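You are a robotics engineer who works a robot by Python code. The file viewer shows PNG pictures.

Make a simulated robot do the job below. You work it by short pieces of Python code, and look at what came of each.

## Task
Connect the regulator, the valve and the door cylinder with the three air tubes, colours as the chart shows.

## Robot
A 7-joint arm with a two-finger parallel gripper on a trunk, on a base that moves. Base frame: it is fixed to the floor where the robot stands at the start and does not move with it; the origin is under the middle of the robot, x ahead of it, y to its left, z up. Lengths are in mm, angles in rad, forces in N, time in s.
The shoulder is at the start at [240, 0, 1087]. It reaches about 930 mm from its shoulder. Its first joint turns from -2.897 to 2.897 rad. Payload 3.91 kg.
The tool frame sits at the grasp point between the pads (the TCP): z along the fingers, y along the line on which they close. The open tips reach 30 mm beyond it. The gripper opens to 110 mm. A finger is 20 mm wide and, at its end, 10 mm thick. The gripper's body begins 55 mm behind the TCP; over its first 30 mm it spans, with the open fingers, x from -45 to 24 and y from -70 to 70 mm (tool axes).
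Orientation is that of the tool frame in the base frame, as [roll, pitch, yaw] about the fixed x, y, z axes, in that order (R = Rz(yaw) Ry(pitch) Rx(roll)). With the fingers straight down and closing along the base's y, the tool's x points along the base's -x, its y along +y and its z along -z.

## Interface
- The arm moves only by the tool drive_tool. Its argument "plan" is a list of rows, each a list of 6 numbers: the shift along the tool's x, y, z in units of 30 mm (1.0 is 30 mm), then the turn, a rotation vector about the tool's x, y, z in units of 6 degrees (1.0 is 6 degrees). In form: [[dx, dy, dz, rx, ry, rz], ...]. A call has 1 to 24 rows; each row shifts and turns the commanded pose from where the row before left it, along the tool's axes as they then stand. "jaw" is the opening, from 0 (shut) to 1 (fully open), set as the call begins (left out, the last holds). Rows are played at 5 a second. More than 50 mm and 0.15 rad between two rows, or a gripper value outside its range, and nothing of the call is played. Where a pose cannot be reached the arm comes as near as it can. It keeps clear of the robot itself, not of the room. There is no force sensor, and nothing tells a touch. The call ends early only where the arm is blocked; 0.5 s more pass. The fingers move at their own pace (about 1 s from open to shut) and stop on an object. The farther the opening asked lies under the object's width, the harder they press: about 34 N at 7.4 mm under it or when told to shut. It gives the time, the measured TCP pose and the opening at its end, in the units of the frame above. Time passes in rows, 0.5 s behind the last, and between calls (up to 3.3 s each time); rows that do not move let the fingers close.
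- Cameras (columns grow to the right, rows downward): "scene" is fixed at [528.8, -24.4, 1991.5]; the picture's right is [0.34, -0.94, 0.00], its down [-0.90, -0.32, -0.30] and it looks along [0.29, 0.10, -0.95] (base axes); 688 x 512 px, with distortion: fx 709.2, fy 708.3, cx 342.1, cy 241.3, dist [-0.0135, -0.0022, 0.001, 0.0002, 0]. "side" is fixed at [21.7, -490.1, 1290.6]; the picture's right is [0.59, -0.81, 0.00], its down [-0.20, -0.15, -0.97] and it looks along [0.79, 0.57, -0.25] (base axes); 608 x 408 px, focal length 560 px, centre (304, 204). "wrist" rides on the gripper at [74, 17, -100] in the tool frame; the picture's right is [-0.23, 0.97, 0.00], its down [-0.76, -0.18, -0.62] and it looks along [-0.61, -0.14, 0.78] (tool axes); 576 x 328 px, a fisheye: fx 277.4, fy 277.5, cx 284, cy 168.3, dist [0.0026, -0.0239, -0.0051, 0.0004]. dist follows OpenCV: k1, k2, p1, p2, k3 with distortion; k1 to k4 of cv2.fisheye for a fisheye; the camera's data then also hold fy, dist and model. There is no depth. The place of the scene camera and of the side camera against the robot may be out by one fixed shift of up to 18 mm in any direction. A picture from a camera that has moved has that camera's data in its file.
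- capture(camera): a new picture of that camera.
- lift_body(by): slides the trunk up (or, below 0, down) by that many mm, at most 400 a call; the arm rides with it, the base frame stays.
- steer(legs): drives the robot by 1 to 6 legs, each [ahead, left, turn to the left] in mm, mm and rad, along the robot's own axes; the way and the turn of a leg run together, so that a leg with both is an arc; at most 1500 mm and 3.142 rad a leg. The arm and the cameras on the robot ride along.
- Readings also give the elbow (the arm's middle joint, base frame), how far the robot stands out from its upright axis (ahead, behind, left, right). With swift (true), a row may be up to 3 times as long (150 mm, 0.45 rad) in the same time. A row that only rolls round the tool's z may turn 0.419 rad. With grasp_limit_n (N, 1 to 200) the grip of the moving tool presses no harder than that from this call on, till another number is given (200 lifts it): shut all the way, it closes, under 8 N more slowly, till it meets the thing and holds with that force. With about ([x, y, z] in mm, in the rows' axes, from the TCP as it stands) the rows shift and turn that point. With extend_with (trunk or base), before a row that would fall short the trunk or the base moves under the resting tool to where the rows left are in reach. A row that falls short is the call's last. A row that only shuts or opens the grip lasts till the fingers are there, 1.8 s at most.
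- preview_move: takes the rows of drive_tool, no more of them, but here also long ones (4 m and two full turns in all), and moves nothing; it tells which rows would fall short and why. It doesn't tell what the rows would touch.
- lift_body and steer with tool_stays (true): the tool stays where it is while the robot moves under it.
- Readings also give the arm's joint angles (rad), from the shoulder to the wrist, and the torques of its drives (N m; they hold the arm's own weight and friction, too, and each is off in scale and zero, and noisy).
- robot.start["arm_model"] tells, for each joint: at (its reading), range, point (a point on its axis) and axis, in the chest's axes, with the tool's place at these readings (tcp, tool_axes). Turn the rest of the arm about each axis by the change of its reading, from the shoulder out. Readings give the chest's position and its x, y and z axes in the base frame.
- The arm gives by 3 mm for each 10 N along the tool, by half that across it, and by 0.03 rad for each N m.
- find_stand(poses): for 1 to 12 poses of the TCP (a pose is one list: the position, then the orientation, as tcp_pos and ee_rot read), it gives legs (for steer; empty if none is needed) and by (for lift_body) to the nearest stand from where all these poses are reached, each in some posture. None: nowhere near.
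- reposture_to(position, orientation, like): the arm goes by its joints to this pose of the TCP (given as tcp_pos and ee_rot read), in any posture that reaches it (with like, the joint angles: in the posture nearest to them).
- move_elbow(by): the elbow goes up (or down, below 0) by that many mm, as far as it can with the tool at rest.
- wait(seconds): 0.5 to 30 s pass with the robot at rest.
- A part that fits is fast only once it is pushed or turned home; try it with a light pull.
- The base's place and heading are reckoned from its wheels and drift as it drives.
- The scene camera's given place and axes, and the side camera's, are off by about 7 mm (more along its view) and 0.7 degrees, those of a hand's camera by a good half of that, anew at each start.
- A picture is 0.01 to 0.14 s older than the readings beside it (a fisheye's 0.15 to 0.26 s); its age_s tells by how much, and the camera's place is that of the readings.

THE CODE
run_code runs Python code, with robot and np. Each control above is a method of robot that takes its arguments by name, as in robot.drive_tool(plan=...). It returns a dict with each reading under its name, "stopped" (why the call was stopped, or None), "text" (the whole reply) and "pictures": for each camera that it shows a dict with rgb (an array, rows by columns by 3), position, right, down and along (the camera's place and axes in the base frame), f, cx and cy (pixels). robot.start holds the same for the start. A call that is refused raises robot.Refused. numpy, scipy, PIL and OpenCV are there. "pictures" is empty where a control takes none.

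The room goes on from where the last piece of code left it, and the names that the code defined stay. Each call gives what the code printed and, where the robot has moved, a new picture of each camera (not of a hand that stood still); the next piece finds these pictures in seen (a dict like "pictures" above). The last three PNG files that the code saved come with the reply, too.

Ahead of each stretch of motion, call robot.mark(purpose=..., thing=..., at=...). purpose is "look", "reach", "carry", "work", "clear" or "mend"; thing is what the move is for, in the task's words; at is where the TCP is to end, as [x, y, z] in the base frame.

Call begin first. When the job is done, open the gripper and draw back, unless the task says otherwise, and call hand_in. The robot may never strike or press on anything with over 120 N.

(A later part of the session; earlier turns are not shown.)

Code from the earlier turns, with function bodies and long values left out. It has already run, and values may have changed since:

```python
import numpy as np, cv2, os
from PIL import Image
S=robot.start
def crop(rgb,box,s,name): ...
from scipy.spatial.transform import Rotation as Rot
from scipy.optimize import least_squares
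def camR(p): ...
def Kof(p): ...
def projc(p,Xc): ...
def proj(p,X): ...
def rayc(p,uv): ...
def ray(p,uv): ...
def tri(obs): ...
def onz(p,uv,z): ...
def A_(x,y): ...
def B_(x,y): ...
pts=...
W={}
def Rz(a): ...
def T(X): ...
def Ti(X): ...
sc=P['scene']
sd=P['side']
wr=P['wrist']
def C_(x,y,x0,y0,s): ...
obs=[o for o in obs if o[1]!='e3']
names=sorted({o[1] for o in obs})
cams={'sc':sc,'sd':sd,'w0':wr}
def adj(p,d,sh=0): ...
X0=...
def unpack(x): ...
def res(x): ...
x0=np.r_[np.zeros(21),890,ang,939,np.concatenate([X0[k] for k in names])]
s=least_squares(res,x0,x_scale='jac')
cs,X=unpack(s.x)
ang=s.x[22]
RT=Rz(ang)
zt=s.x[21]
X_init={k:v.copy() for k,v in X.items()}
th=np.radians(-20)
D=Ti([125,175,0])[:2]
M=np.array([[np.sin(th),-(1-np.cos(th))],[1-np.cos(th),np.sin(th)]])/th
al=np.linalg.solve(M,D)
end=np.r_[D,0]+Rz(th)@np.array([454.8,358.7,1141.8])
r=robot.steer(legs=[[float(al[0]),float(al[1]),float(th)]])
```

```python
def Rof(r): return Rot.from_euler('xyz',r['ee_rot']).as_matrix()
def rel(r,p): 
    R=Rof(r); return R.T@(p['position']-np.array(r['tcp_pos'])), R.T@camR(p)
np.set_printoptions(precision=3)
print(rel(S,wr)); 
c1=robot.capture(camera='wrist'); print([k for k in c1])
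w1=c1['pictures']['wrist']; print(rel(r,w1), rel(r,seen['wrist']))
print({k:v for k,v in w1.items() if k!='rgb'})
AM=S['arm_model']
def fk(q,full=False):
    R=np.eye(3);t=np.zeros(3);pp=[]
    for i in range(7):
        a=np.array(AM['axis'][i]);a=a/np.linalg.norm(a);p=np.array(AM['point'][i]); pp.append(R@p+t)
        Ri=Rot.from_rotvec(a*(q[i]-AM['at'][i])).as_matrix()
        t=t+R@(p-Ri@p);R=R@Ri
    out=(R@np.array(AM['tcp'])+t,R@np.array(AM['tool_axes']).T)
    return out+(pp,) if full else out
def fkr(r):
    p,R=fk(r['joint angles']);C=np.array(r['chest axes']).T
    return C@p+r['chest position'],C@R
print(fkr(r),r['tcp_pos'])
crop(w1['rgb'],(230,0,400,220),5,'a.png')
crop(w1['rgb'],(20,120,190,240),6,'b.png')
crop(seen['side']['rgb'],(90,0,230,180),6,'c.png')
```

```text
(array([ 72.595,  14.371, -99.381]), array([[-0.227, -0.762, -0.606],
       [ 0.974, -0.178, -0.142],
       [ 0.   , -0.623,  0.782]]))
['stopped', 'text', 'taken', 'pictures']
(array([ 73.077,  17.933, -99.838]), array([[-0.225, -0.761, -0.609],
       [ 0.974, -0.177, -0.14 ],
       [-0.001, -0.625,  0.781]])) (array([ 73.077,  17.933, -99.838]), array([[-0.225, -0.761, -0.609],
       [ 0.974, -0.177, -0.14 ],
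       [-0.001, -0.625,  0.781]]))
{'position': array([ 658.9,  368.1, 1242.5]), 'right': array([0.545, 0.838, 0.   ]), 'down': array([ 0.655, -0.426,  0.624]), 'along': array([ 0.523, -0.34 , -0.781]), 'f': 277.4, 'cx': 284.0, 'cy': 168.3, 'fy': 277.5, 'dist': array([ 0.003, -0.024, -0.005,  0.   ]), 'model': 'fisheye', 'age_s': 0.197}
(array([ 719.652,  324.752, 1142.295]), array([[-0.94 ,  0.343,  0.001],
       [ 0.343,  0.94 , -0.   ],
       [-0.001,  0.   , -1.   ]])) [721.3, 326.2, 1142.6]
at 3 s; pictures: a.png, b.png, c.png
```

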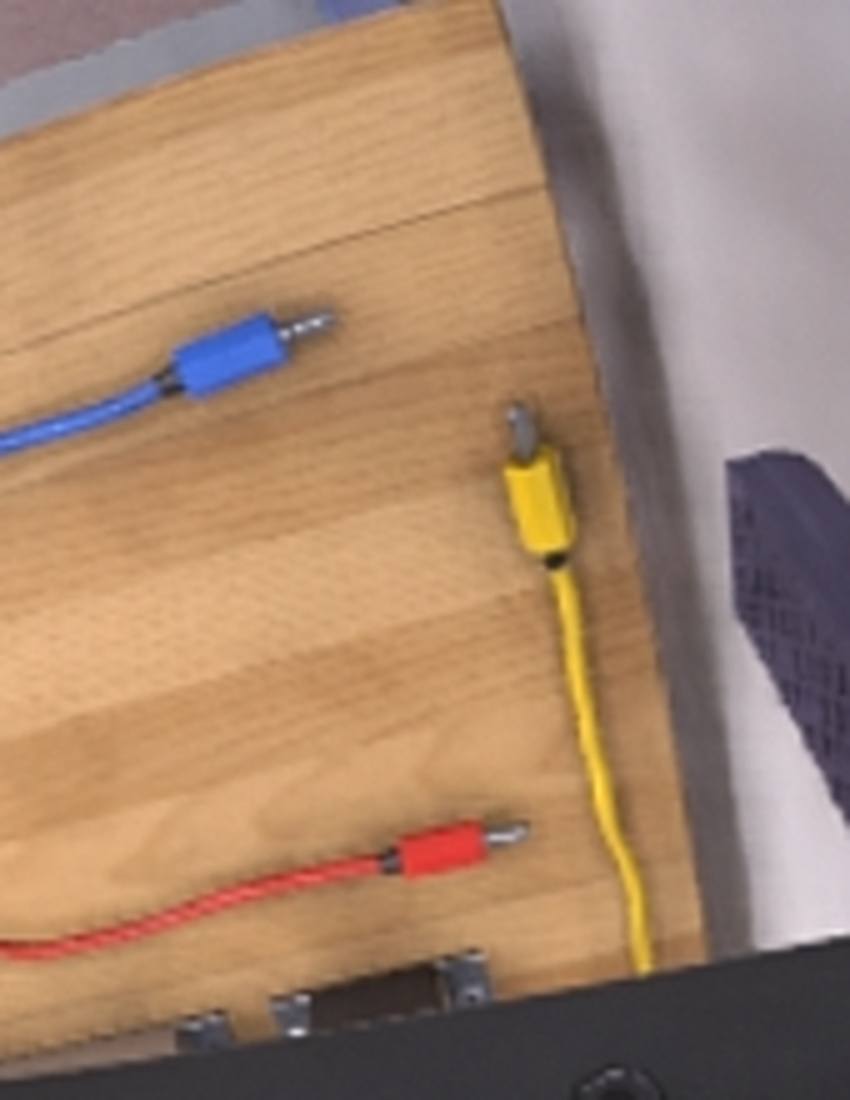

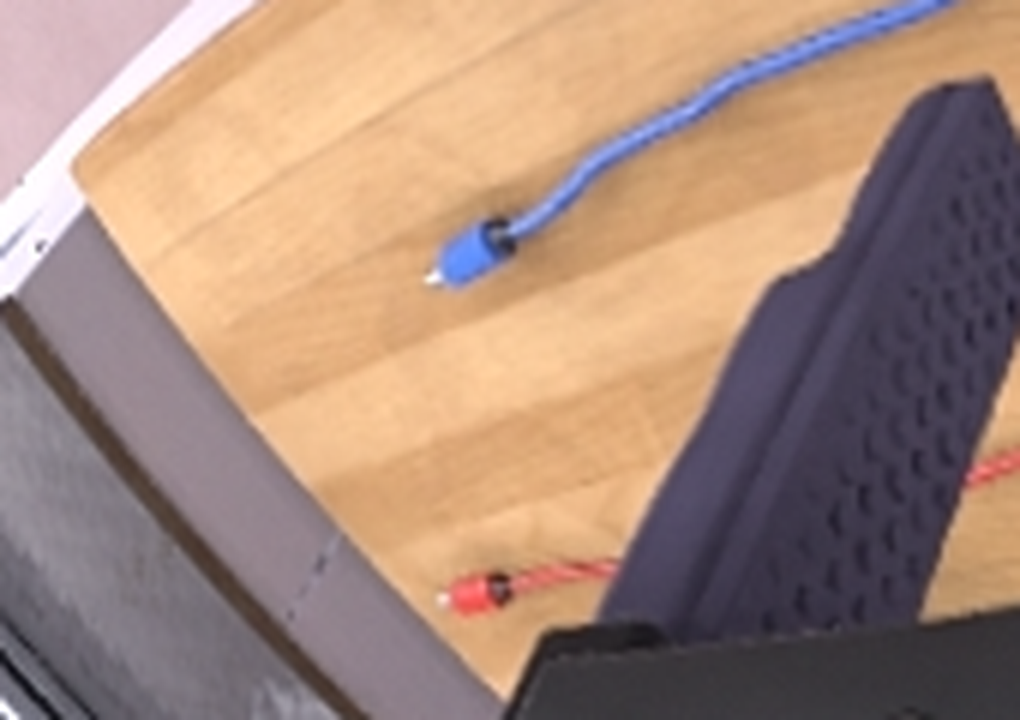

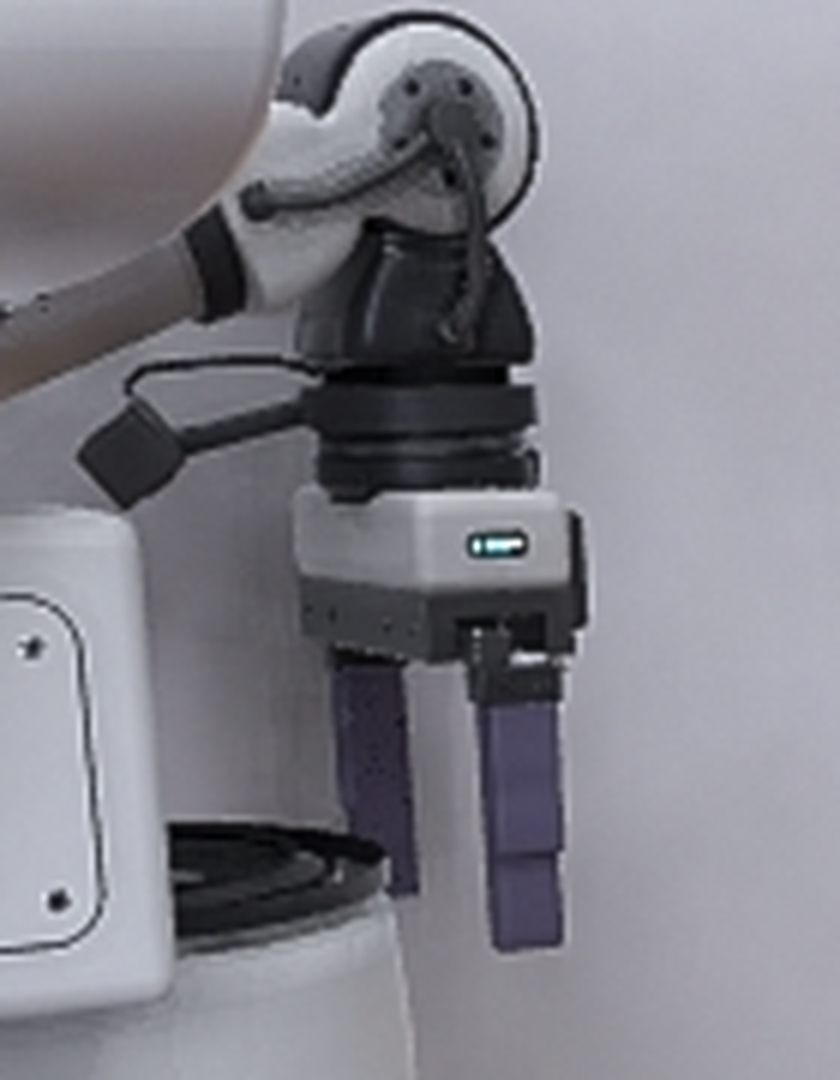

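```python
WP={'w0':wr,'w1':w1}
OBS=[o+(0.5,) for o in obs]
def add(c,d,box=(0,0,1),sig=0.4):
    for k,uv in d.items(): OBS.append((c,k,C_(uv[0],uv[1],*box),sig))
add('w1',dict(bluL=(231,356),yelN=(540,506),redL=(443,848),yelNtip=(516,404),scr1=(289,1023),scr0=(470,985)),(230,0,5))
add('w1',dict(bluR=(474,253),redR=(478,594),tfr=(71,168),bluRtip=(428,281),redRtip=(438,603)),(20,120,6),0.6)
XL={k:v.copy() for k,v in X_init.items()}; XL['scr0']=Ti([915,484,874.5])
def BA(verbose=True,sigp=1.0,sigr=0.002):
    global CS,XL,HE,zt,ang,RT,zp,sBA
    names=sorted({o[1] for o in OBS}); wn=sorted(WP); n0=27+6*len(wn)
    by={}
    for c,k,uv,sg in OBS: by.setdefault(c,[]).append((names.index(k),uv,sg))
    by={c:(np.array([a[0] for a in v]),np.array([a[1] for a in v]),np.array([a[2] for a in v])) for c,v in by.items()}
    def drift(p,d):
        q=dict(p);R=Rz(d[2]);c=np.array([170,147,0.]);q['position']=R@(p['position']-c)+c+[d[0],d[1],0];q['right'],q['down'],q['along']=(R@camR(p)).T;return q
    def un(x):
        cs={'sc':drift(adj(sc,x[0:6],x[18:21]),x[24:27]),'sd':drift(adj(sd,x[6:12],x[18:21]),x[24:27])}
        for i,n in enumerate(wn):
            p=WP[n];R=camR(p);d=x[27+6*i:33+6*i]
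            q=adj(p,np.r_[R@x[12:15]+d[:3],R@x[15:18]+d[3:]])
            cs[n]=drift(q,x[24:27]) if n=='w0' else q
        return cs,x[n0:].reshape(-1,3)
    def res(x):
        cs,XX=un(x);X=dict(zip(names,XX));r=[]
        for c,(ii,uv,sg) in by.items(): r+=list(((proj(cs[c],XX[ii])-uv)/sg[:,None]).ravel())
        r+=list(x[0:3]/5)+list(x[3:6]/0.008)+list(x[6:9]/5)+list(x[9:12]/0.008)+list(x[12:15]/2.5)+list(x[15:18]/0.005)+list(x[18:21]/8)+list(x[24:27]/[5,5,.008])
        r+=list((x[27:n0].reshape(-1,6)/([sigp]*3+[sigr]*3)).ravel())
        zt,a,zp=x[21:24];Ra=Rz(a);U=lambda k:X[k]@Ra
        for k in['tc','tfr','tbr','tbl','e1','e2']: r.append((X[k][2]-zt)/.3)
        for k in names:
            if k[:3] in('red','blu','yel'): r.append((X[k][2]-zt-7.5)/.7)
            if k[:3]=='scr': r.append((X[k][2]-X['scr1'][2])/.4)
        for k in['OUT','A','P','B','SHUT','OPEN']: r+=[(X[k][2]-zp)/.3,(U(k)[0]-U('P')[0])/.5]
        r+=[(U('tc')[0]-U('tfr')[0])/.5,(U('tc')[0]-U('e2')[0])/.5,(U('tc')[1]-U('tbl')[1])/.5,(U('tfr')[1]-U('tbr')[1])/.5,(U('e1')[1]-U('tbr')[1])/.5,(U('tbl')[0]-U('tbr')[0])/.5]
        return np.array(r)
    x0=np.r_[np.zeros(21),zt,ang,917,np.zeros(3+6*len(wn)),np.concatenate([XL[k] for k in names])]
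    s=least_squares(res,x0,x_scale='jac',loss='soft_l1',f_scale=2.0,max_nfev=40); sBA=s
    CS,XX=un(s.x); XL.update(zip(names,XX)); HE=s.x[12:18]; zt,ang,zp=s.x[21:24]; RT=Rz(ang)
    sig=np.sqrt(np.diag(np.linalg.inv(s.jac.T@s.jac)))
    if verbose:
        print('cost',s.cost,'n',len(s.fun)-len(s.x),'HE',HE,sig[12:18],'drift',s.x[24:27]); print('zt',zt,sig[21],'ang',np.degrees(ang),'zp',zp)
        for i,n in enumerate(wn): print(n,s.x[27+6*i:33+6*i])
        for c,k,uv,sg in OBS:
            e=proj(CS[c],XL[k])[0]-uv
            if np.linalg.norm(e)>2.5*sg: print('  big',c,k,e)
BA()
for k in sorted(XL): print(k,T(XL[k]))
```

```text
cost 46.710191979700525 n 82 HE [ 0.958  0.558 -0.848 -0.002  0.002  0.003] [2.512 2.448 2.485 0.004 0.004 0.003] drift [ 1.011  1.61  -0.001]
zt 867.7734913211887 4.512740188643794 ang -14.893736849543682 zp 915.4758853953487
w0 [ 0.037  0.225  0.036  0.     0.    -0.   ]
w1 [-0.04  -0.064  0.124  0.    -0.001  0.   ]
  big sc yelN [ 0.339 -1.315]
  big sc e2 [ 0.802 -1.861]
  big w1 scr1 [0.525 1.074]
A [889.209 355.397 915.5  ]
B [889.134 274.008 915.494]
OPEN [889.097  16.557 915.463]
OUT [888.72  451.641 915.413]
P [889.106 314.711 915.504]
SHUT [889.167 178.497 915.481]
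bluL [656.503 478.192 875.585]
bluR [691.692  94.552 875.309]
bluRtip [695.087  65.775 875.571]
chart1 [978.428 308.381 989.896]
chart2 [978.001  70.09  990.81 ]
chart3 [1002.201  222.811 1031.835]
chart4 [1002.34   146.779 1031.876]
e1 [ 609.216 -110.648  867.805]
e2 [580.887 213.198 867.76 ]
redL [842.989 491.009 875.495]
redR [829.605 -46.507 875.238]
redRtip [829.737 -75.605 875.332]
rod [921.697 -63.722 916.37 ]
scr0 [913.54  484.431 873.17 ]
scr1 [914.171 413.551 873.17 ]
scr2 [916.265 242.852 873.158]
scr3 [917.056 -16.173 873.242]
tbl [1177.922  571.64   867.749]
tbr [1177.909 -110.129  867.753]
tc [581.929 571.82  867.77 ]
tfr [ 582.211 -109.914  867.693]
yelN [727.    549.23  875.357]
yelNtip [695.774 549.669 874.907]
at 3 s; pictures: none, as the robot has not moved
```

```python
from scipy.interpolate import CubicSpline, PchipInterpolator
R0=np.diag([-1.,1,-1])
def Rt(yaw,pitch=0,roll=0): return RT@Rz(np.radians(yaw))@R0@Rot.from_euler('yx',[pitch,roll],degrees=True).as_matrix()
CMD={'p':np.array([720.6,325.4,1142.3]),'R':Rz(np.radians(-20.05))@R0}
def cur():
    Q=RT.T@CMD['R']; yaw=np.degrees(np.arctan2(-Q[0,1],Q[1,1]))
    if 'yaw' in CMD: yaw+=360*np.round((CMD['yaw']-yaw)/360)
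    return np.r_[T(CMD['p']),yaw]
def rows_for(poses):
    p,R=CMD['p'].copy(),CMD['R'].copy();rows=[]
    for q,Q in poses:
        rows.append([float(v) for v in np.r_[R.T@(q-p)/30,np.degrees(Rot.from_matrix(R.T@Q).as_rotvec())/6]]);p,R=q,Q
    return rows
def path(wps,v=32,w=6.5,nmin=2,ease=True):
    # wps: [u,v,z,yaw]; smooth curve through them, eased at both ends
    Pw=np.array([cur()]+[list(a) for a in wps],float)
    d=np.maximum(np.maximum(np.linalg.norm(np.diff(Pw[:,:3],axis=0),axis=1)/v,np.abs(np.diff(Pw[:,3]))/w),1e-3)
    t=np.r_[0,np.cumsum(d)];f=PchipInterpolator(t,Pw)
    tt=np.linspace(0,t[-1],600);Q=f(tt)
    ds=np.maximum(np.maximum(np.linalg.norm(np.diff(Q[:,:3],axis=0),axis=1)/v,np.abs(np.diff(Q[:,3]))/w),1e-9);s=np.r_[0,np.cumsum(ds)]
    n=max(nmin,int(np.ceil(s[-1]+(2 if ease else 0))))
    wt=np.ones(n)
    if ease:
        for i in range(n): wt[i]=min(1,(i+.8)/2.2,(n-i-.3)/2.4)
    ss=np.cumsum(wt)/wt.sum()*s[-1];Q=f(np.interp(ss,s,tt))
    return [(Ti(q[:3]),Rt(q[3])) for q in Q],Q
LOG=[]
def report(r):
    e=CMD['R'].T@(np.array(r['tcp_pos'])-CMD['p']); er=Rot.from_matrix(CMD['R'].T@Rof(r)).as_rotvec()
    print('t',r['time_s'],'stopped',r['stopped'],'cmd',cur(),'tcp',T(r['tcp_pos']),'fk',T(fkr(r)[0]),'rot err',er,'w',r['gripper_width'])
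    print('  q',r['joint angles'],'tau',r['joint torques'],'elbow',T(r['elbow']),'chest z',r['chest position'][2])
def play(poses,Q,**kw):
    global last
    n=len(poses);k=int(np.ceil(n/24));i0=0
    for j in range(k):
        i1=int(round((j+1)*n/k));rows=rows_for(poses[i0:i1])
        r=robot.drive_tool(plan=rows,**kw);last=r
        CMD['p'],CMD['R']=poses[i1-1];CMD['yaw']=Q[i1-1][3];LOG.append((cur(),r));report(r);i0=i1
        if r['stopped']: print(r['text']);break
    return r
def go(wps,v=32,w=6.5,nmin=2,ease=True,**kw):
    poses,Q=path(wps,v,w,nmin,ease);return play(poses,Q,**kw)
def pv(wps,v=32,w=6.5):
    poses,Q=path(wps,v,w);print(len(poses),'rows')
    if len(poses)>24: poses=[poses[i] for i in np.linspace(0,len(poses)-1,24).round().astype(int)]
    print(robot.preview_move(plan=rows_for(poses))['text'])
def mark(purpose,thing,at): robot.mark(purpose=purpose,thing=thing,at=[round(float(v),1) for v in Ti(at[:3])])
print(cur())
wp=[[760,492,1060,55],[824,491,965,90]]
print(path(wp)[1]); pv(wp+[[824,491,900,90]])
```

```text
[ 612.754  499.682 1142.3     -5.156]
[[ 619.19   499.252 1141.019   -2.877]
 [ 633.419  498.312 1137.417    2.251]
 [ 650.337  497.223 1131.754    8.519]
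 [ 666.74   496.208 1124.835   14.787]
 [ 682.631  495.274 1116.802   21.054]
 [ 698.016  494.43  1107.796   27.322]
 [ 712.897  493.685 1097.959   33.59 ]
 [ 727.281  493.047 1087.43    39.858]
 [ 741.17   492.525 1076.352   46.126]
 [ 754.57   492.127 1064.864   52.393]
 [ 767.472  491.84  1052.7     58.661]
 [ 779.83   491.579 1038.332   64.929]
 [ 791.648  491.349 1021.961   71.197]
 [ 802.941  491.166 1004.004   77.464]
 [ 813.72   491.044  984.879   83.732]
 [ 821.053  491.004  970.851   88.172]
 [ 824.     491.     965.      90.   ]]
20 rows
every row is in reach
at 3 s; pictures: scene, wrist, side
```

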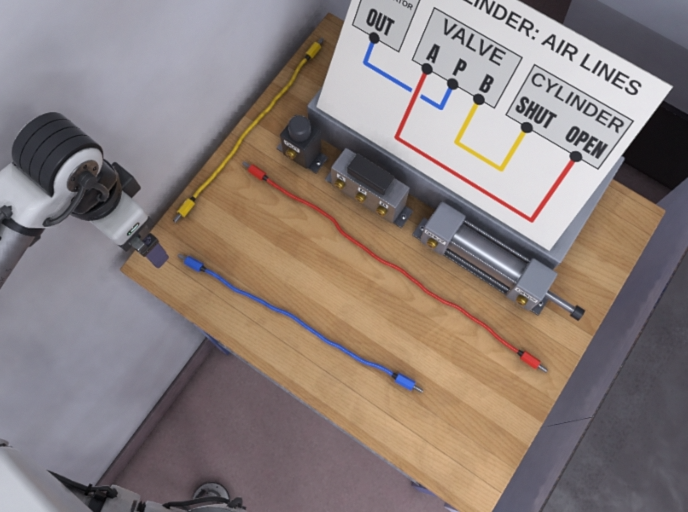

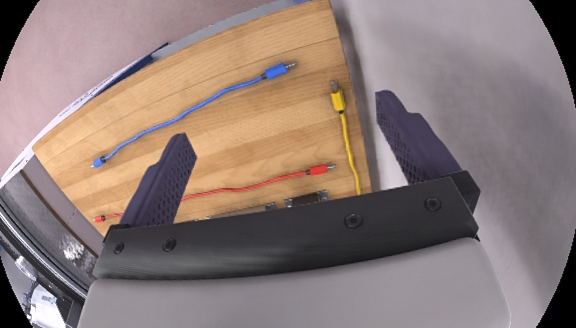

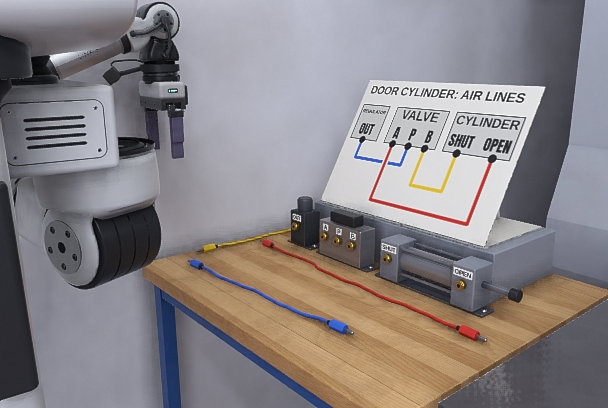

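```python
a=T(onz(CS['w1'],C_(525,832,230,0,5),zt+7.5));b=T(onz(CS['w1'],C_(388,860,230,0,5),zt+7.5));hd=np.degrees(np.arctan2(*(a-b)[1::-1]));print(a,b,hd)
hd=float(np.clip(hd,86,94))
mark('reach','red air tube, left plug',[825,490,900])
r=go([[765,492,1055,58],[825,490,950,hd]],jaw=0.62)
def wcap(name=None):
    p=robot.capture(camera='wrist')['pictures']['wrist']
    if name: WP[name]=p; WC[name]=(CMD['p'].copy(),CMD['R'].copy(),last)
    return p
WC={}
w2=wcap('w2'); print(CMD['R'].T@(w2['position']-CMD['p']))
crop(w2['rgb'],(130,0,480,280),4,'a.png')
```

```text
[845.914 519.149 875.273] [842.907 471.072 875.273] 86.4205512304979
t 6.7 stopped None cmd [825.    490.    950.     86.421] tcp [826.453 489.879 949.5  ] fk [826.38  491.425 950.358] rot err [-0.003  0.003 -0.   ] w 68.7
  q [-1.477, 1.841, 1.681, 1.532, -1.848, -1.477, -1.625] tau [-1.17, 18.54, -8.54, -2.36, -0.12, -0.06, 0.01] elbow [ 465.267  498.639 1182.2  ] chest z 1087.7
[  70.908   15.35  -100.5  ]
at 7 s; pictures: scene, wrist, side, a.png
```

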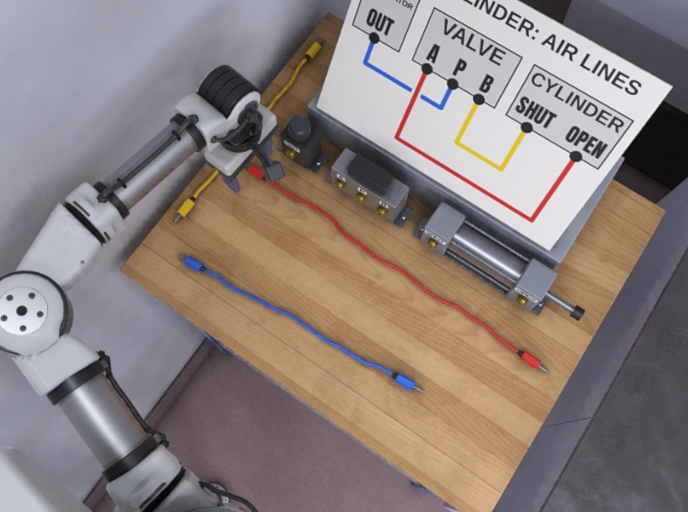

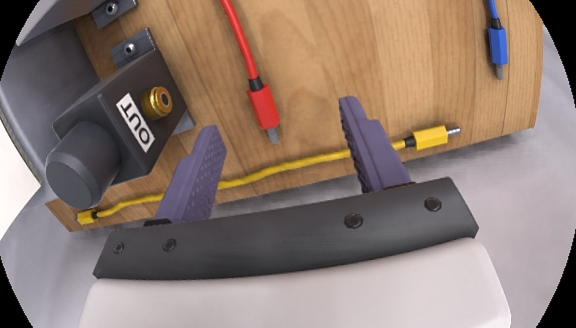

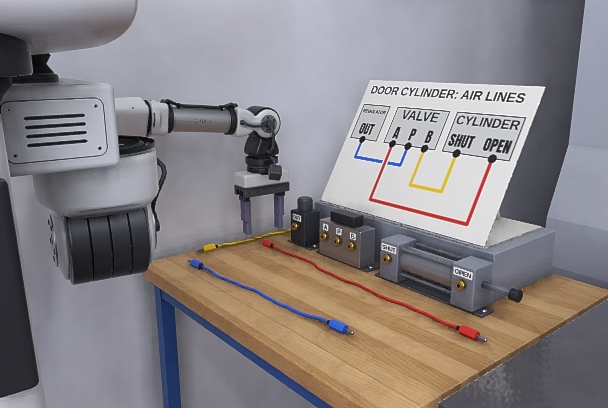

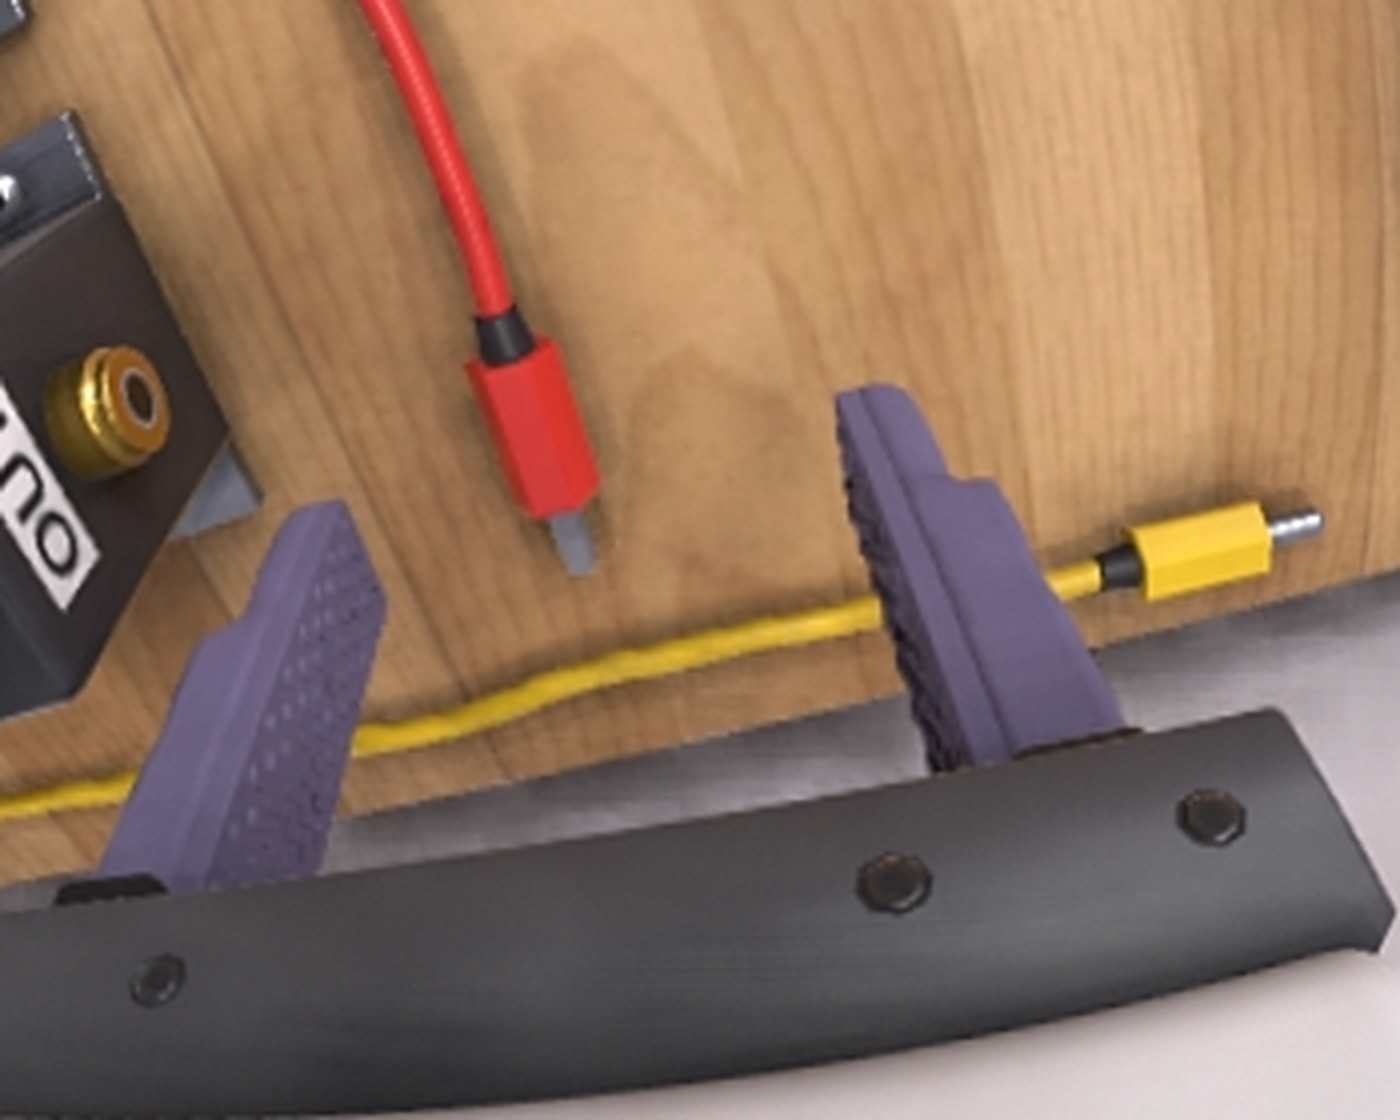

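```python
from PIL import ImageDraw
def tiles(items,name,cols=None,s=10,grid=10):
    # items: (rgb, cx, cy, half) -> zoomed tiles with pixel ticks
    ims=[]
    for it in items:
        rgb,cx,cy,h=it[:4];x0=int(round(cx))-h;y0=int(round(cy))-h
        im=Image.fromarray(rgb).crop((x0,y0,x0+2*h,y0+2*h)).resize((2*h*s,2*h*s),Image.BICUBIC);d=ImageDraw.Draw(im)
        for x in range(x0,x0+2*h):
            if x%grid==0: X=(x-x0+.5)*s;d.line([X,0,X,8],fill=(0,255,0));d.text((X+2,8),str(x),fill=(0,255,0))
        for y in range(y0,y0+2*h):
            if y%grid==0: Y=(y-y0+.5)*s;d.line([0,Y,8,Y],fill=(0,255,0));d.text((10,Y-5),str(y),fill=(0,255,0))
        if len(it)>4:
            for ln,col in it[4]:
                q=(np.atleast_2d(ln)-[x0,y0]+.5)*s
                if len(q)==1: d.ellipse([q[0,0]-2,q[0,1]-2,q[0,0]+2,q[0,1]+2],fill=col)
                else: d.line([tuple(a) for a in q],fill=col,width=1)
        ims.append((im,x0,y0))
    cols=cols or len(ims);w=max(i[0].width for i in ims);rows=-(-len(ims)//cols)
    out=Image.new('RGB',(w*cols,w*rows))
    global TL;TL=[]
    for i,(im,x0,y0) in enumerate(ims): out.paste(im,((i%cols)*w,(i//cols)*w));TL.append(((i%cols)*w,(i//cols)*w,w,x0,y0,s))
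    out.save(name);return TL
def px(TL,x,y):
    for ox,oy,w,x0,y0,s in TL:
        if ox<=x<ox+w and oy<=y<oy+w: return np.array([x0+(x-ox+.5)/s-.5,y0+(y-oy+.5)/s-.5])
TA=tiles([(w1['rgb'],183,148,24),(w1['rgb'],388,108,24),(w2['rgb'],212,140,24),(w2['rgb'],352,110,24)],'a.png',2,12)
TB=tiles([(w2['rgb'],160,100,24),(w2['rgb'],128,48,24),(w2['rgb'],112,20,24),(w2['rgb'],436,136,28),(w2['rgb'],498,50,32),(w2['rgb'],264,110,36)],'b.png',3,8)
```

```text
at 7 s; pictures: a.png, b.png
```

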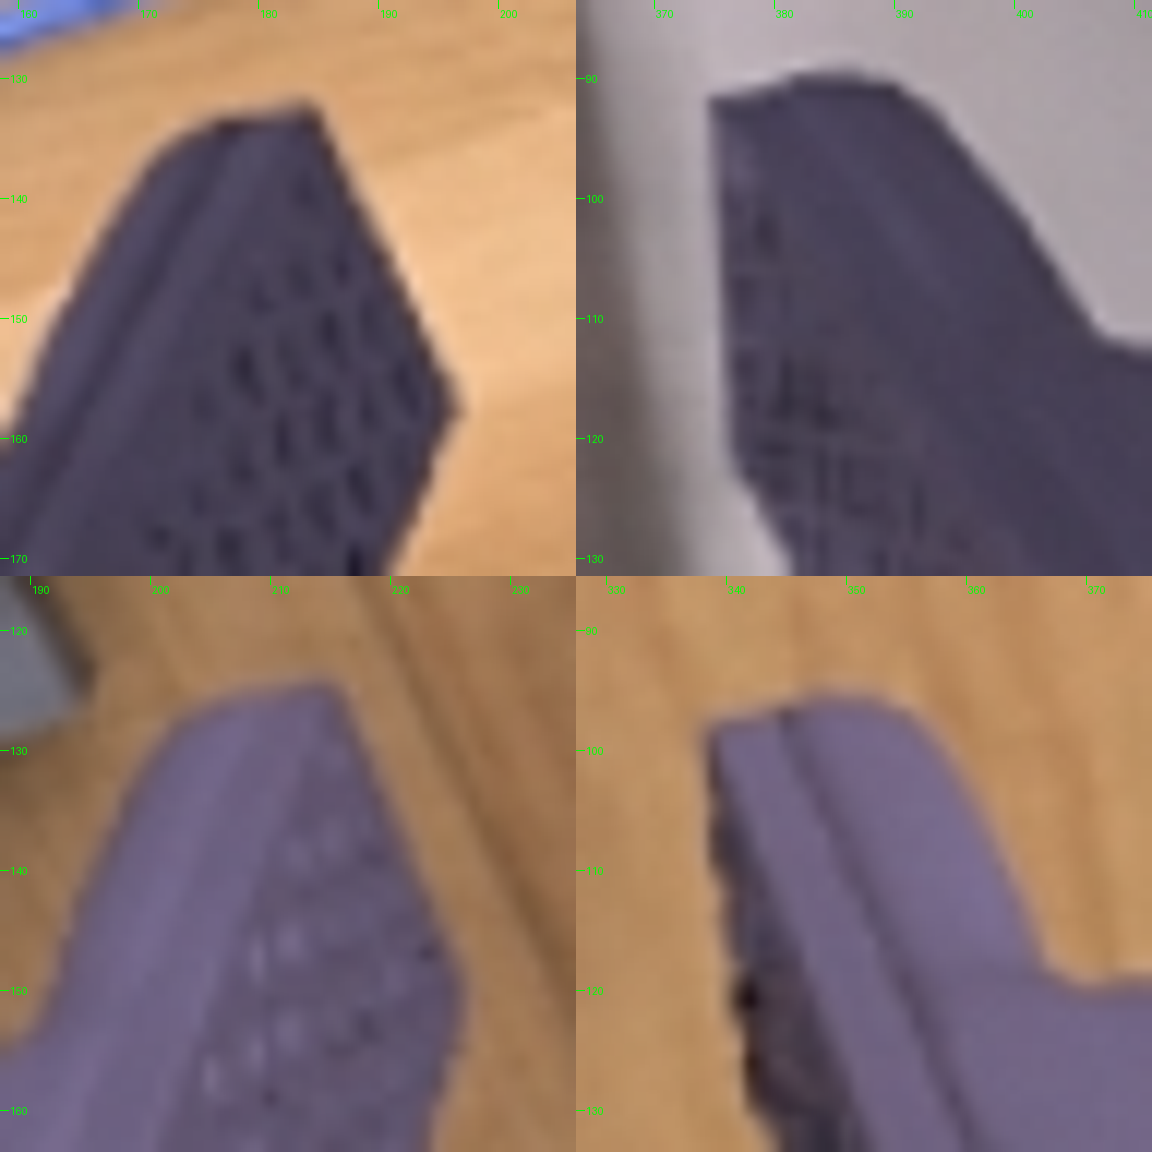

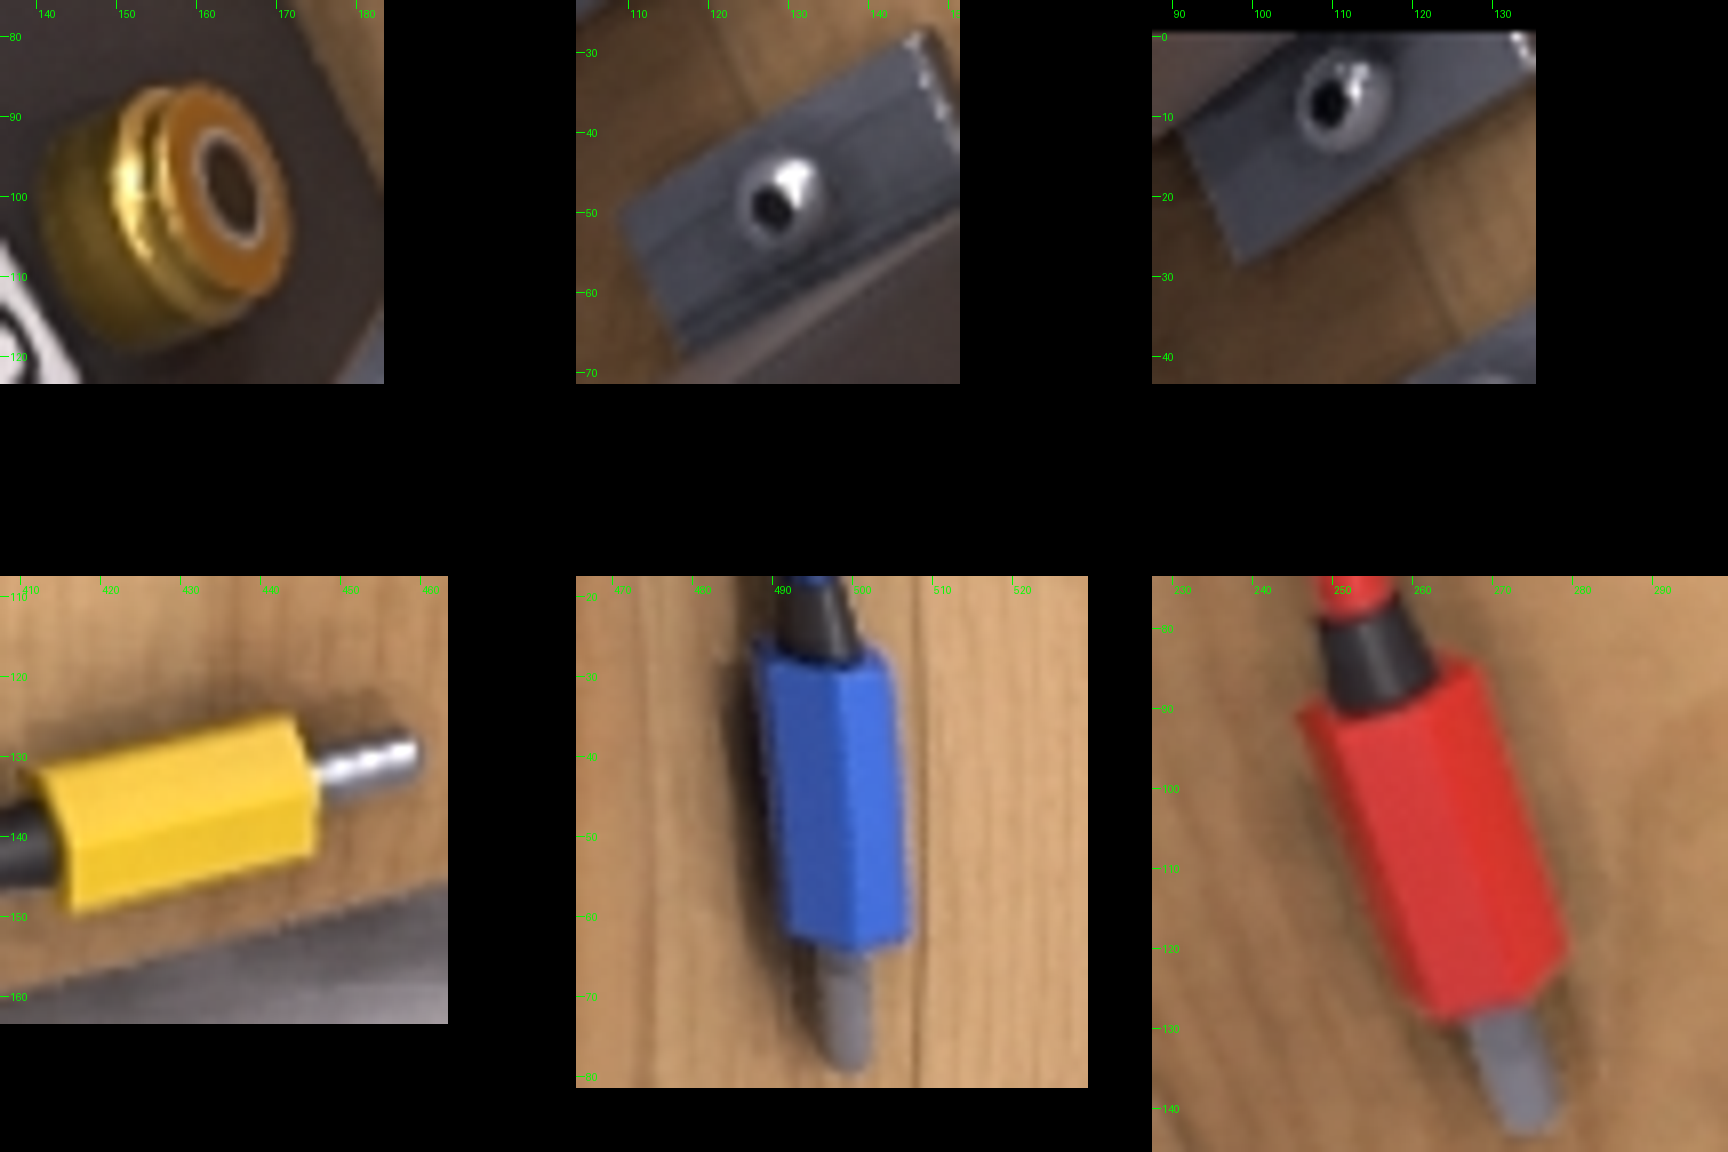

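```python
# general fit in the (frozen) table frame
PAR={};PRI={}
def par(n,v,sig=None,mean=None):
    PAR[n]=np.atleast_1d(np.array(v,float))
    if sig is not None: PRI[n]=(np.atleast_1d(np.array(v if mean is None else mean,float)),np.array(sig,float))
def toT(p):
    q=dict(p);q['position']=T(p['position']);q['right'],q['down'],q['along']=(RT.T@camR(p)).T;return q
Rm=np.mean([rel(S,wr)[1],rel(LOG[0][1],w2)[1],Rot.from_euler('xyz',[-3.141,-0.001,2.792]).as_matrix().T@camR(w1)],0);u_,s_,v_=np.linalg.svd(Rm);Rm=u_@v_
tm=np.array([73.6,16.7,-100.])
FIX={'sc':toT(sc),'sd':toT(sd)}
par('sc',np.zeros(6),[5,5,5,.008,.008,.008]);par('sd',np.zeros(6),[5,5,5,.008,.008,.008]);par('shift',np.zeros(3),9);par('drift',np.zeros(3),[5,5,.008])
par('he',np.zeros(6),[2.5]*3+[.005]*3);par('zt',868);par('zp',915.5);par('dang',0);par('dims',[30,14,16,6],[1,1,1.5,.5]);par('fing',[10,-10,30,0],[1,1,.4,.7])
par('cmdoff',np.zeros(3),1.5)
VIEW={}
def view(n,p,r=None,cmd=None):
    Rs=[camR(p)@Rm.T];ps=[p['position']-Rs[0]@tm]
    if r is not None:
        Rs.append(Rof(r));ps.append(np.array(r['tcp_pos']))
        if 'joint angles' in r: a,b=fkr(r);ps.append(a)
    R=Rot.from_matrix(np.array(Rs)).mean().as_matrix()
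    VIEW[n]=dict(p=p,pos=T(np.mean(ps,0)),R=RT.T@R,cmd=None if cmd is None else T(cmd),all=T(np.array(ps)))
    par('v_'+n,np.zeros(6),[.6]*3+[.002]*3)
view('w0',wr,S);view('w1',w1,dict(tcp_pos=[720.5,325.5,1142.4],ee_rot=[-3.141,-0.001,2.792]));view('w2',w2,LOG[0][1],CMD['p'])
def rv(v): return cv2.Rodrigues(np.array(v,float))[0]
def tool(n,Pm=None):
    Pm=Pm or PAR;V=VIEW[n];d=Pm['v_'+n];return V['pos']+d[:3],rv(d[3:])@V['R']
def mount(Pm=None):
    Pm=Pm or PAR;return tm+Pm['he'][:3],rv(Pm['he'][3:])@Rm
def cam(n,Pm=None):
    Pm=Pm or PAR
    if n in FIX:
        p=FIX[n];d=Pm[n];pos=p['position']+d[:3]+Pm['shift'];R=rv(d[3:])@camR(p)
    elif n=='tool':
        p=w2;pos,R=mount(Pm)
    else:
        p=VIEW[n]['p'];a,Q=tool(n,Pm);t,Rc=mount(Pm);pos=a+Q@t;R=Q@Rc
    if n in('sc','sd','w0'):
        d=Pm['drift'];c=np.array([127,186,0.]);Z=rv([0,0,d[2]]);pos=Z@(pos-c)+c+[d[0],d[1],0];R=Z@R
    q=dict(p);q['position']=pos;q['right'],q['down'],q['along']=R.T;return q
def plugpt(f,dims):
    L,AF,Ls,ds=dims
    if f=='c': return np.zeros(3)
    if f=='tip': return np.array([L/2+Ls,0,0])
    if f=='tiptop': return np.array([L/2+Ls-.4,0,ds/2-.3])
    a=np.radians(60*int(f[1]));R=AF/np.sqrt(3);return np.array([L/2 if f[0]=='f' else -L/2,R*np.cos(a),R*np.sin(a)])
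def point(k,Pm=None):
    Pm=Pm or PAR
    if isinstance(k,str): return Pm['L_'+k]
    if k[0]=='fing':
        f=Pm['fing'];return np.array([f[k[1]],k[2]*(k[3]/2+f[3]),f[2]])
    g=Pm['G_'+k[0]];return np.array([g[0],g[1],Pm['zt'][0]+Pm['dims'][1]/2])+rv([0,0,np.radians(g[2])])@plugpt(k[1],Pm['dims'])
OB=[]
for k,h in dict(redL=87,redR=-90,bluL=90,bluR=-84,yelN=180).items(): par('G_'+k,np.r_[T(XL[k])[:2],h],[30,30,10])
for c,k,uv,sg in OBS:
    if k[:3] in('red','blu','yel'): OB.append((c,(k[:4],'tip' if k.endswith('tip') else 'c'),np.array(uv),1.0 if k.endswith('tip') else .6))
    else: par('L_'+k,T(XL[k]));OB.append((c,k,np.array(uv),1.0 if k[:3]=='scr' or k in('OUT','A','P','B','SHUT','OPEN') else sg))
def ob(c,TL,d,sg=.4):
    for k,xy in d.items(): OB.append((c,k,px(TL,*xy),sg))
ob('tool',TA,{('fing',0,-1,110):(316,100),('fing',1,-1,110):(466,408),('fing',0,1,110):(708,97),('fing',1,1,110):(733,468),('fing',0,-1,68.2):(338,678),('fing',1,-1,68.2):(471,992),('fing',0,1,68.2):(702,724),('fing',1,1,68.2):(748,1102)},.4)
par('L_hOUT',[884,451.6,915.5]);par('L_scrv',[916,386,873.5])
ob('w2',TB,{'hOUT':(230,187),'scr1':(773,208),'scrv':(1329,104),('redL','f0'):(1568,945),('redL','f1'):(1524,1008),('redL','f2'):(1440,1023),('redL','r0'):(1476,662),('redL','r3'):(1297,715),('redL','tiptop'):(1530,1137),
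('yelN','r0'):(38,770),('yelN','r1'):(68,845),('yelN','r2'):(72,914),('yelN','f0'):(294,716),('yelN','f1'):(318,785),('yelN','f2'):(315,854),('yelN','tip'):(421,754),
('bluL','r2'):(838,672),('bluL','r1'):(888,660),('bluL','f3'):(790,934),('bluL','f2'):(855,956),('bluL','f1'):(911,940)},.5)
PORTS=['OUT','A','P','B','SHUT','OPEN']
par('hoff',[-4,0,0],[4,1.5,1.5])
def cons(Pm):
    r=[];Z=rv([0,0,Pm['dang'][0]]);U=lambda k:Pm['L_'+k]@Z;zt=Pm['zt'][0]
    for k in['tc','tfr','tbr','tbl','e1','e2']: r.append((U(k)[2]-zt)/.3)
    for k in Pm:
        if k.startswith('L_scr') and k!='L_scr1': r.append((Pm[k][2]-Pm['L_scr1'][2])/.2)
    for k in PORTS:
        r+=[(U(k)[2]-Pm['zp'][0])/.3,(U(k)[0]-U('P')[0])/.5]
        if 'L_h'+k in Pm:
            r+=list((U('h'+k)-U(k)-Pm['hoff'])/.7)
            if k!='OUT': r+=[(U('h'+k)[2]-U('hOUT')[2])/.15,(U('h'+k)[0]-U('hOUT')[0])/.3]
    r+=[(U('tc')[0]-U('tfr')[0])/.5,(U('tc')[0]-U('e2')[0])/.5,(U('tc')[1]-U('tbl')[1])/.5,(U('tfr')[1]-U('tbr')[1])/.5,(U('e1')[1]-U('tbr')[1])/.5,(U('tbl')[0]-U('tbr')[0])/.5]
    for n,V in VIEW.items():
        if V['cmd'] is not None: r+=list((tool(n,Pm)[0]-V['cmd']-Pm['cmdoff'])/.7)
    return r
EXTRA=[]
def fit(show=(),only=None):
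    global SIG
    ks=list(only or PAR);ix=np.cumsum([0]+[len(PAR[k]) for k in ks])
    by={}
    for c,k,uv,sg in OB: by.setdefault(c,[]).append((k,uv,sg))
    def un(x):
        Pm=dict(PAR);Pm.update({k:x[ix[i]:ix[i+1]] for i,k in enumerate(ks)});return Pm
    def res(x):
        Pm=un(x);r=[]
        for c,v in by.items():
            e=(proj(cam(c,Pm),np.array([point(a[0],Pm) for a in v]))-np.array([a[1] for a in v]))/np.array([a[2] for a in v])[:,None];r+=list(e.ravel())
        for k,(m,sg) in PRI.items(): r+=list((Pm[k]-m)/sg)
        for f in EXTRA: r+=list(f(Pm))
        return np.array(r+cons(Pm))
    s=least_squares(res,np.concatenate([PAR[k] for k in ks]),x_scale='jac',loss='soft_l1',f_scale=2.,max_nfev=25)
    PAR.update({k:v.copy() for k,v in un(s.x).items()});sg=np.sqrt(np.diag(np.linalg.pinv(s.jac.T@s.jac,rcond=1e-14)));SIG={k:sg[ix[i]:ix[i+1]] for i,k in enumerate(ks)}
    print('cost',round(s.cost,1),'dof',len(s.fun)-len(s.x))
    for c,k,uv,sg in OB:
        e=proj(cam(c),point(k))[0]-uv
        if np.linalg.norm(e)>2.5*sg: print('  big',c,k,e)
    for k in show: print(k,PAR[k],'+-',SIG.get(k))
fit(['he','zt','zp','dang','dims','fing','cmdoff','G_redL','G_yelN','G_bluL','L_hOUT','hoff','L_scr1','L_scrv','v_w2','L_tc'])
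print(tool('w2')[0],VIEW['w2']['all'])
```

```text
cost 58.0 dof 156
  big sc e2 [ 0.748 -1.567]
  big w1 scr1 [2.786 2.531]
  big w2 ('redL', 'f0') [0.355 1.206]
he [ 2.244  4.016 -6.289  0.001 -0.003  0.   ] +- [0.874 0.465 1.056 0.002 0.003 0.002]
zt [878.863] +- [1.441]
zp [926.1] +- [1.86]
dang [0.003] +- [0.003]
dims [28.365 13.724 16.01   6.089] +- [0.265 0.242 0.361 0.488]
fing [ 9.831 -9.923 30.087  0.828] +- [0.632 0.661 0.402 0.331]
cmdoff [ 0.897  0.671 -0.226] +- [0.806 0.796 0.787]
G_redL [838.083 491.347  88.335] +- [0.693 0.736 0.531]
G_yelN [721.095 549.592 179.533] +- [0.706 0.747 0.615]
G_bluL [653.109 479.465  95.256] +- [0.944 0.723 1.028]
L_hOUT [878.975 452.016 925.76 ] +- [1.529 1.005 2.457]
hoff [-5.2   -0.613 -0.262] +- [1.587 1.213 1.459]
L_scr1 [912.554 418.271 883.63 ] +- [1.442 0.987 2.055]
L_scrv [912.994 383.847 883.63 ] +- [1.513 1.169 2.064]
v_w2 [-0.336 -0.384 -0.315 -0.001 -0.    -0.   ] +- [0.573 0.566 0.566 0.002 0.002 0.002]
L_tc [578.015 571.605 878.81 ] +- [1.353 1.201 1.472]
[826.086 490.815 949.724] [[826.434 492.291 950.258]
 [826.453 489.879 949.5  ]
 [826.38  491.425 950.358]]
at 7 s; pictures: none, as the robot has not moved
```

```python
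def fingerlines(c,pos,R,w):
    out=[]
    for sgn in(-1,1):
        y0=sgn*(w/2+PAR['fing'][3]);y1=y0+sgn*10
        for a in([[10,y0,-30],[10,y0,30],[-10,y0,30],[-10,y0,-30]],[[10,y0,30],[10,y1,30],[-10,y1,30],[-10,y0,30]]):
            out.append((proj(c,pos+np.array(a)@R.T),(0,255,255)))
    return out
def pluglines(c,pos,R,col=(0,255,0)):
    d=PAR['dims'];L=[]
    for e in 'fr': L.append([plugpt(e+str(k%6),d) for k in range(7)])
    for k in range(6): L.append([plugpt('f%d'%k,d),plugpt('r%d'%k,d)])
    t=np.linspace(0,2*np.pi,17);L.append(np.c_[np.full(17,d[0]/2+d[2]),d[3]/2*np.cos(t),d[3]/2*np.sin(t)])
    return [(proj(c,pos+np.array(a)@R.T),col) for a in L]
def plugpose(k):
    g=PAR['G_'+k];return np.array([g[0],g[1],PAR['zt'][0]+PAR['dims'][1]/2]),Rz(np.radians(g[2]))
sd2=seen['side']['rgb'];sc2=seen['scene']['rgb']
TA=tiles([(sd2,265,225,30),(sd2,265,225,30,fingerlines(cam('sd'),*tool('w2'),68.2)+pluglines(cam('sd'),*plugpose('redL'))),(sc2,250,172,30),(sc2,250,172,30,fingerlines(cam('sc'),*tool('w2'),68.2)+pluglines(cam('sc'),*plugpose('redL')))],'a.png',2,12)
print(PAR['sc'],PAR['sd'],PAR['shift'],PAR['drift'])
```

```text
[-0.805  0.54  -6.496  0.001 -0.011  0.005] [ 1.085 -3.484  3.381 -0.002  0.004  0.003] [  0.894 -10.253  -7.951] [ 2.963  1.919 -0.003]
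at 7 s; pictures: a.png
```

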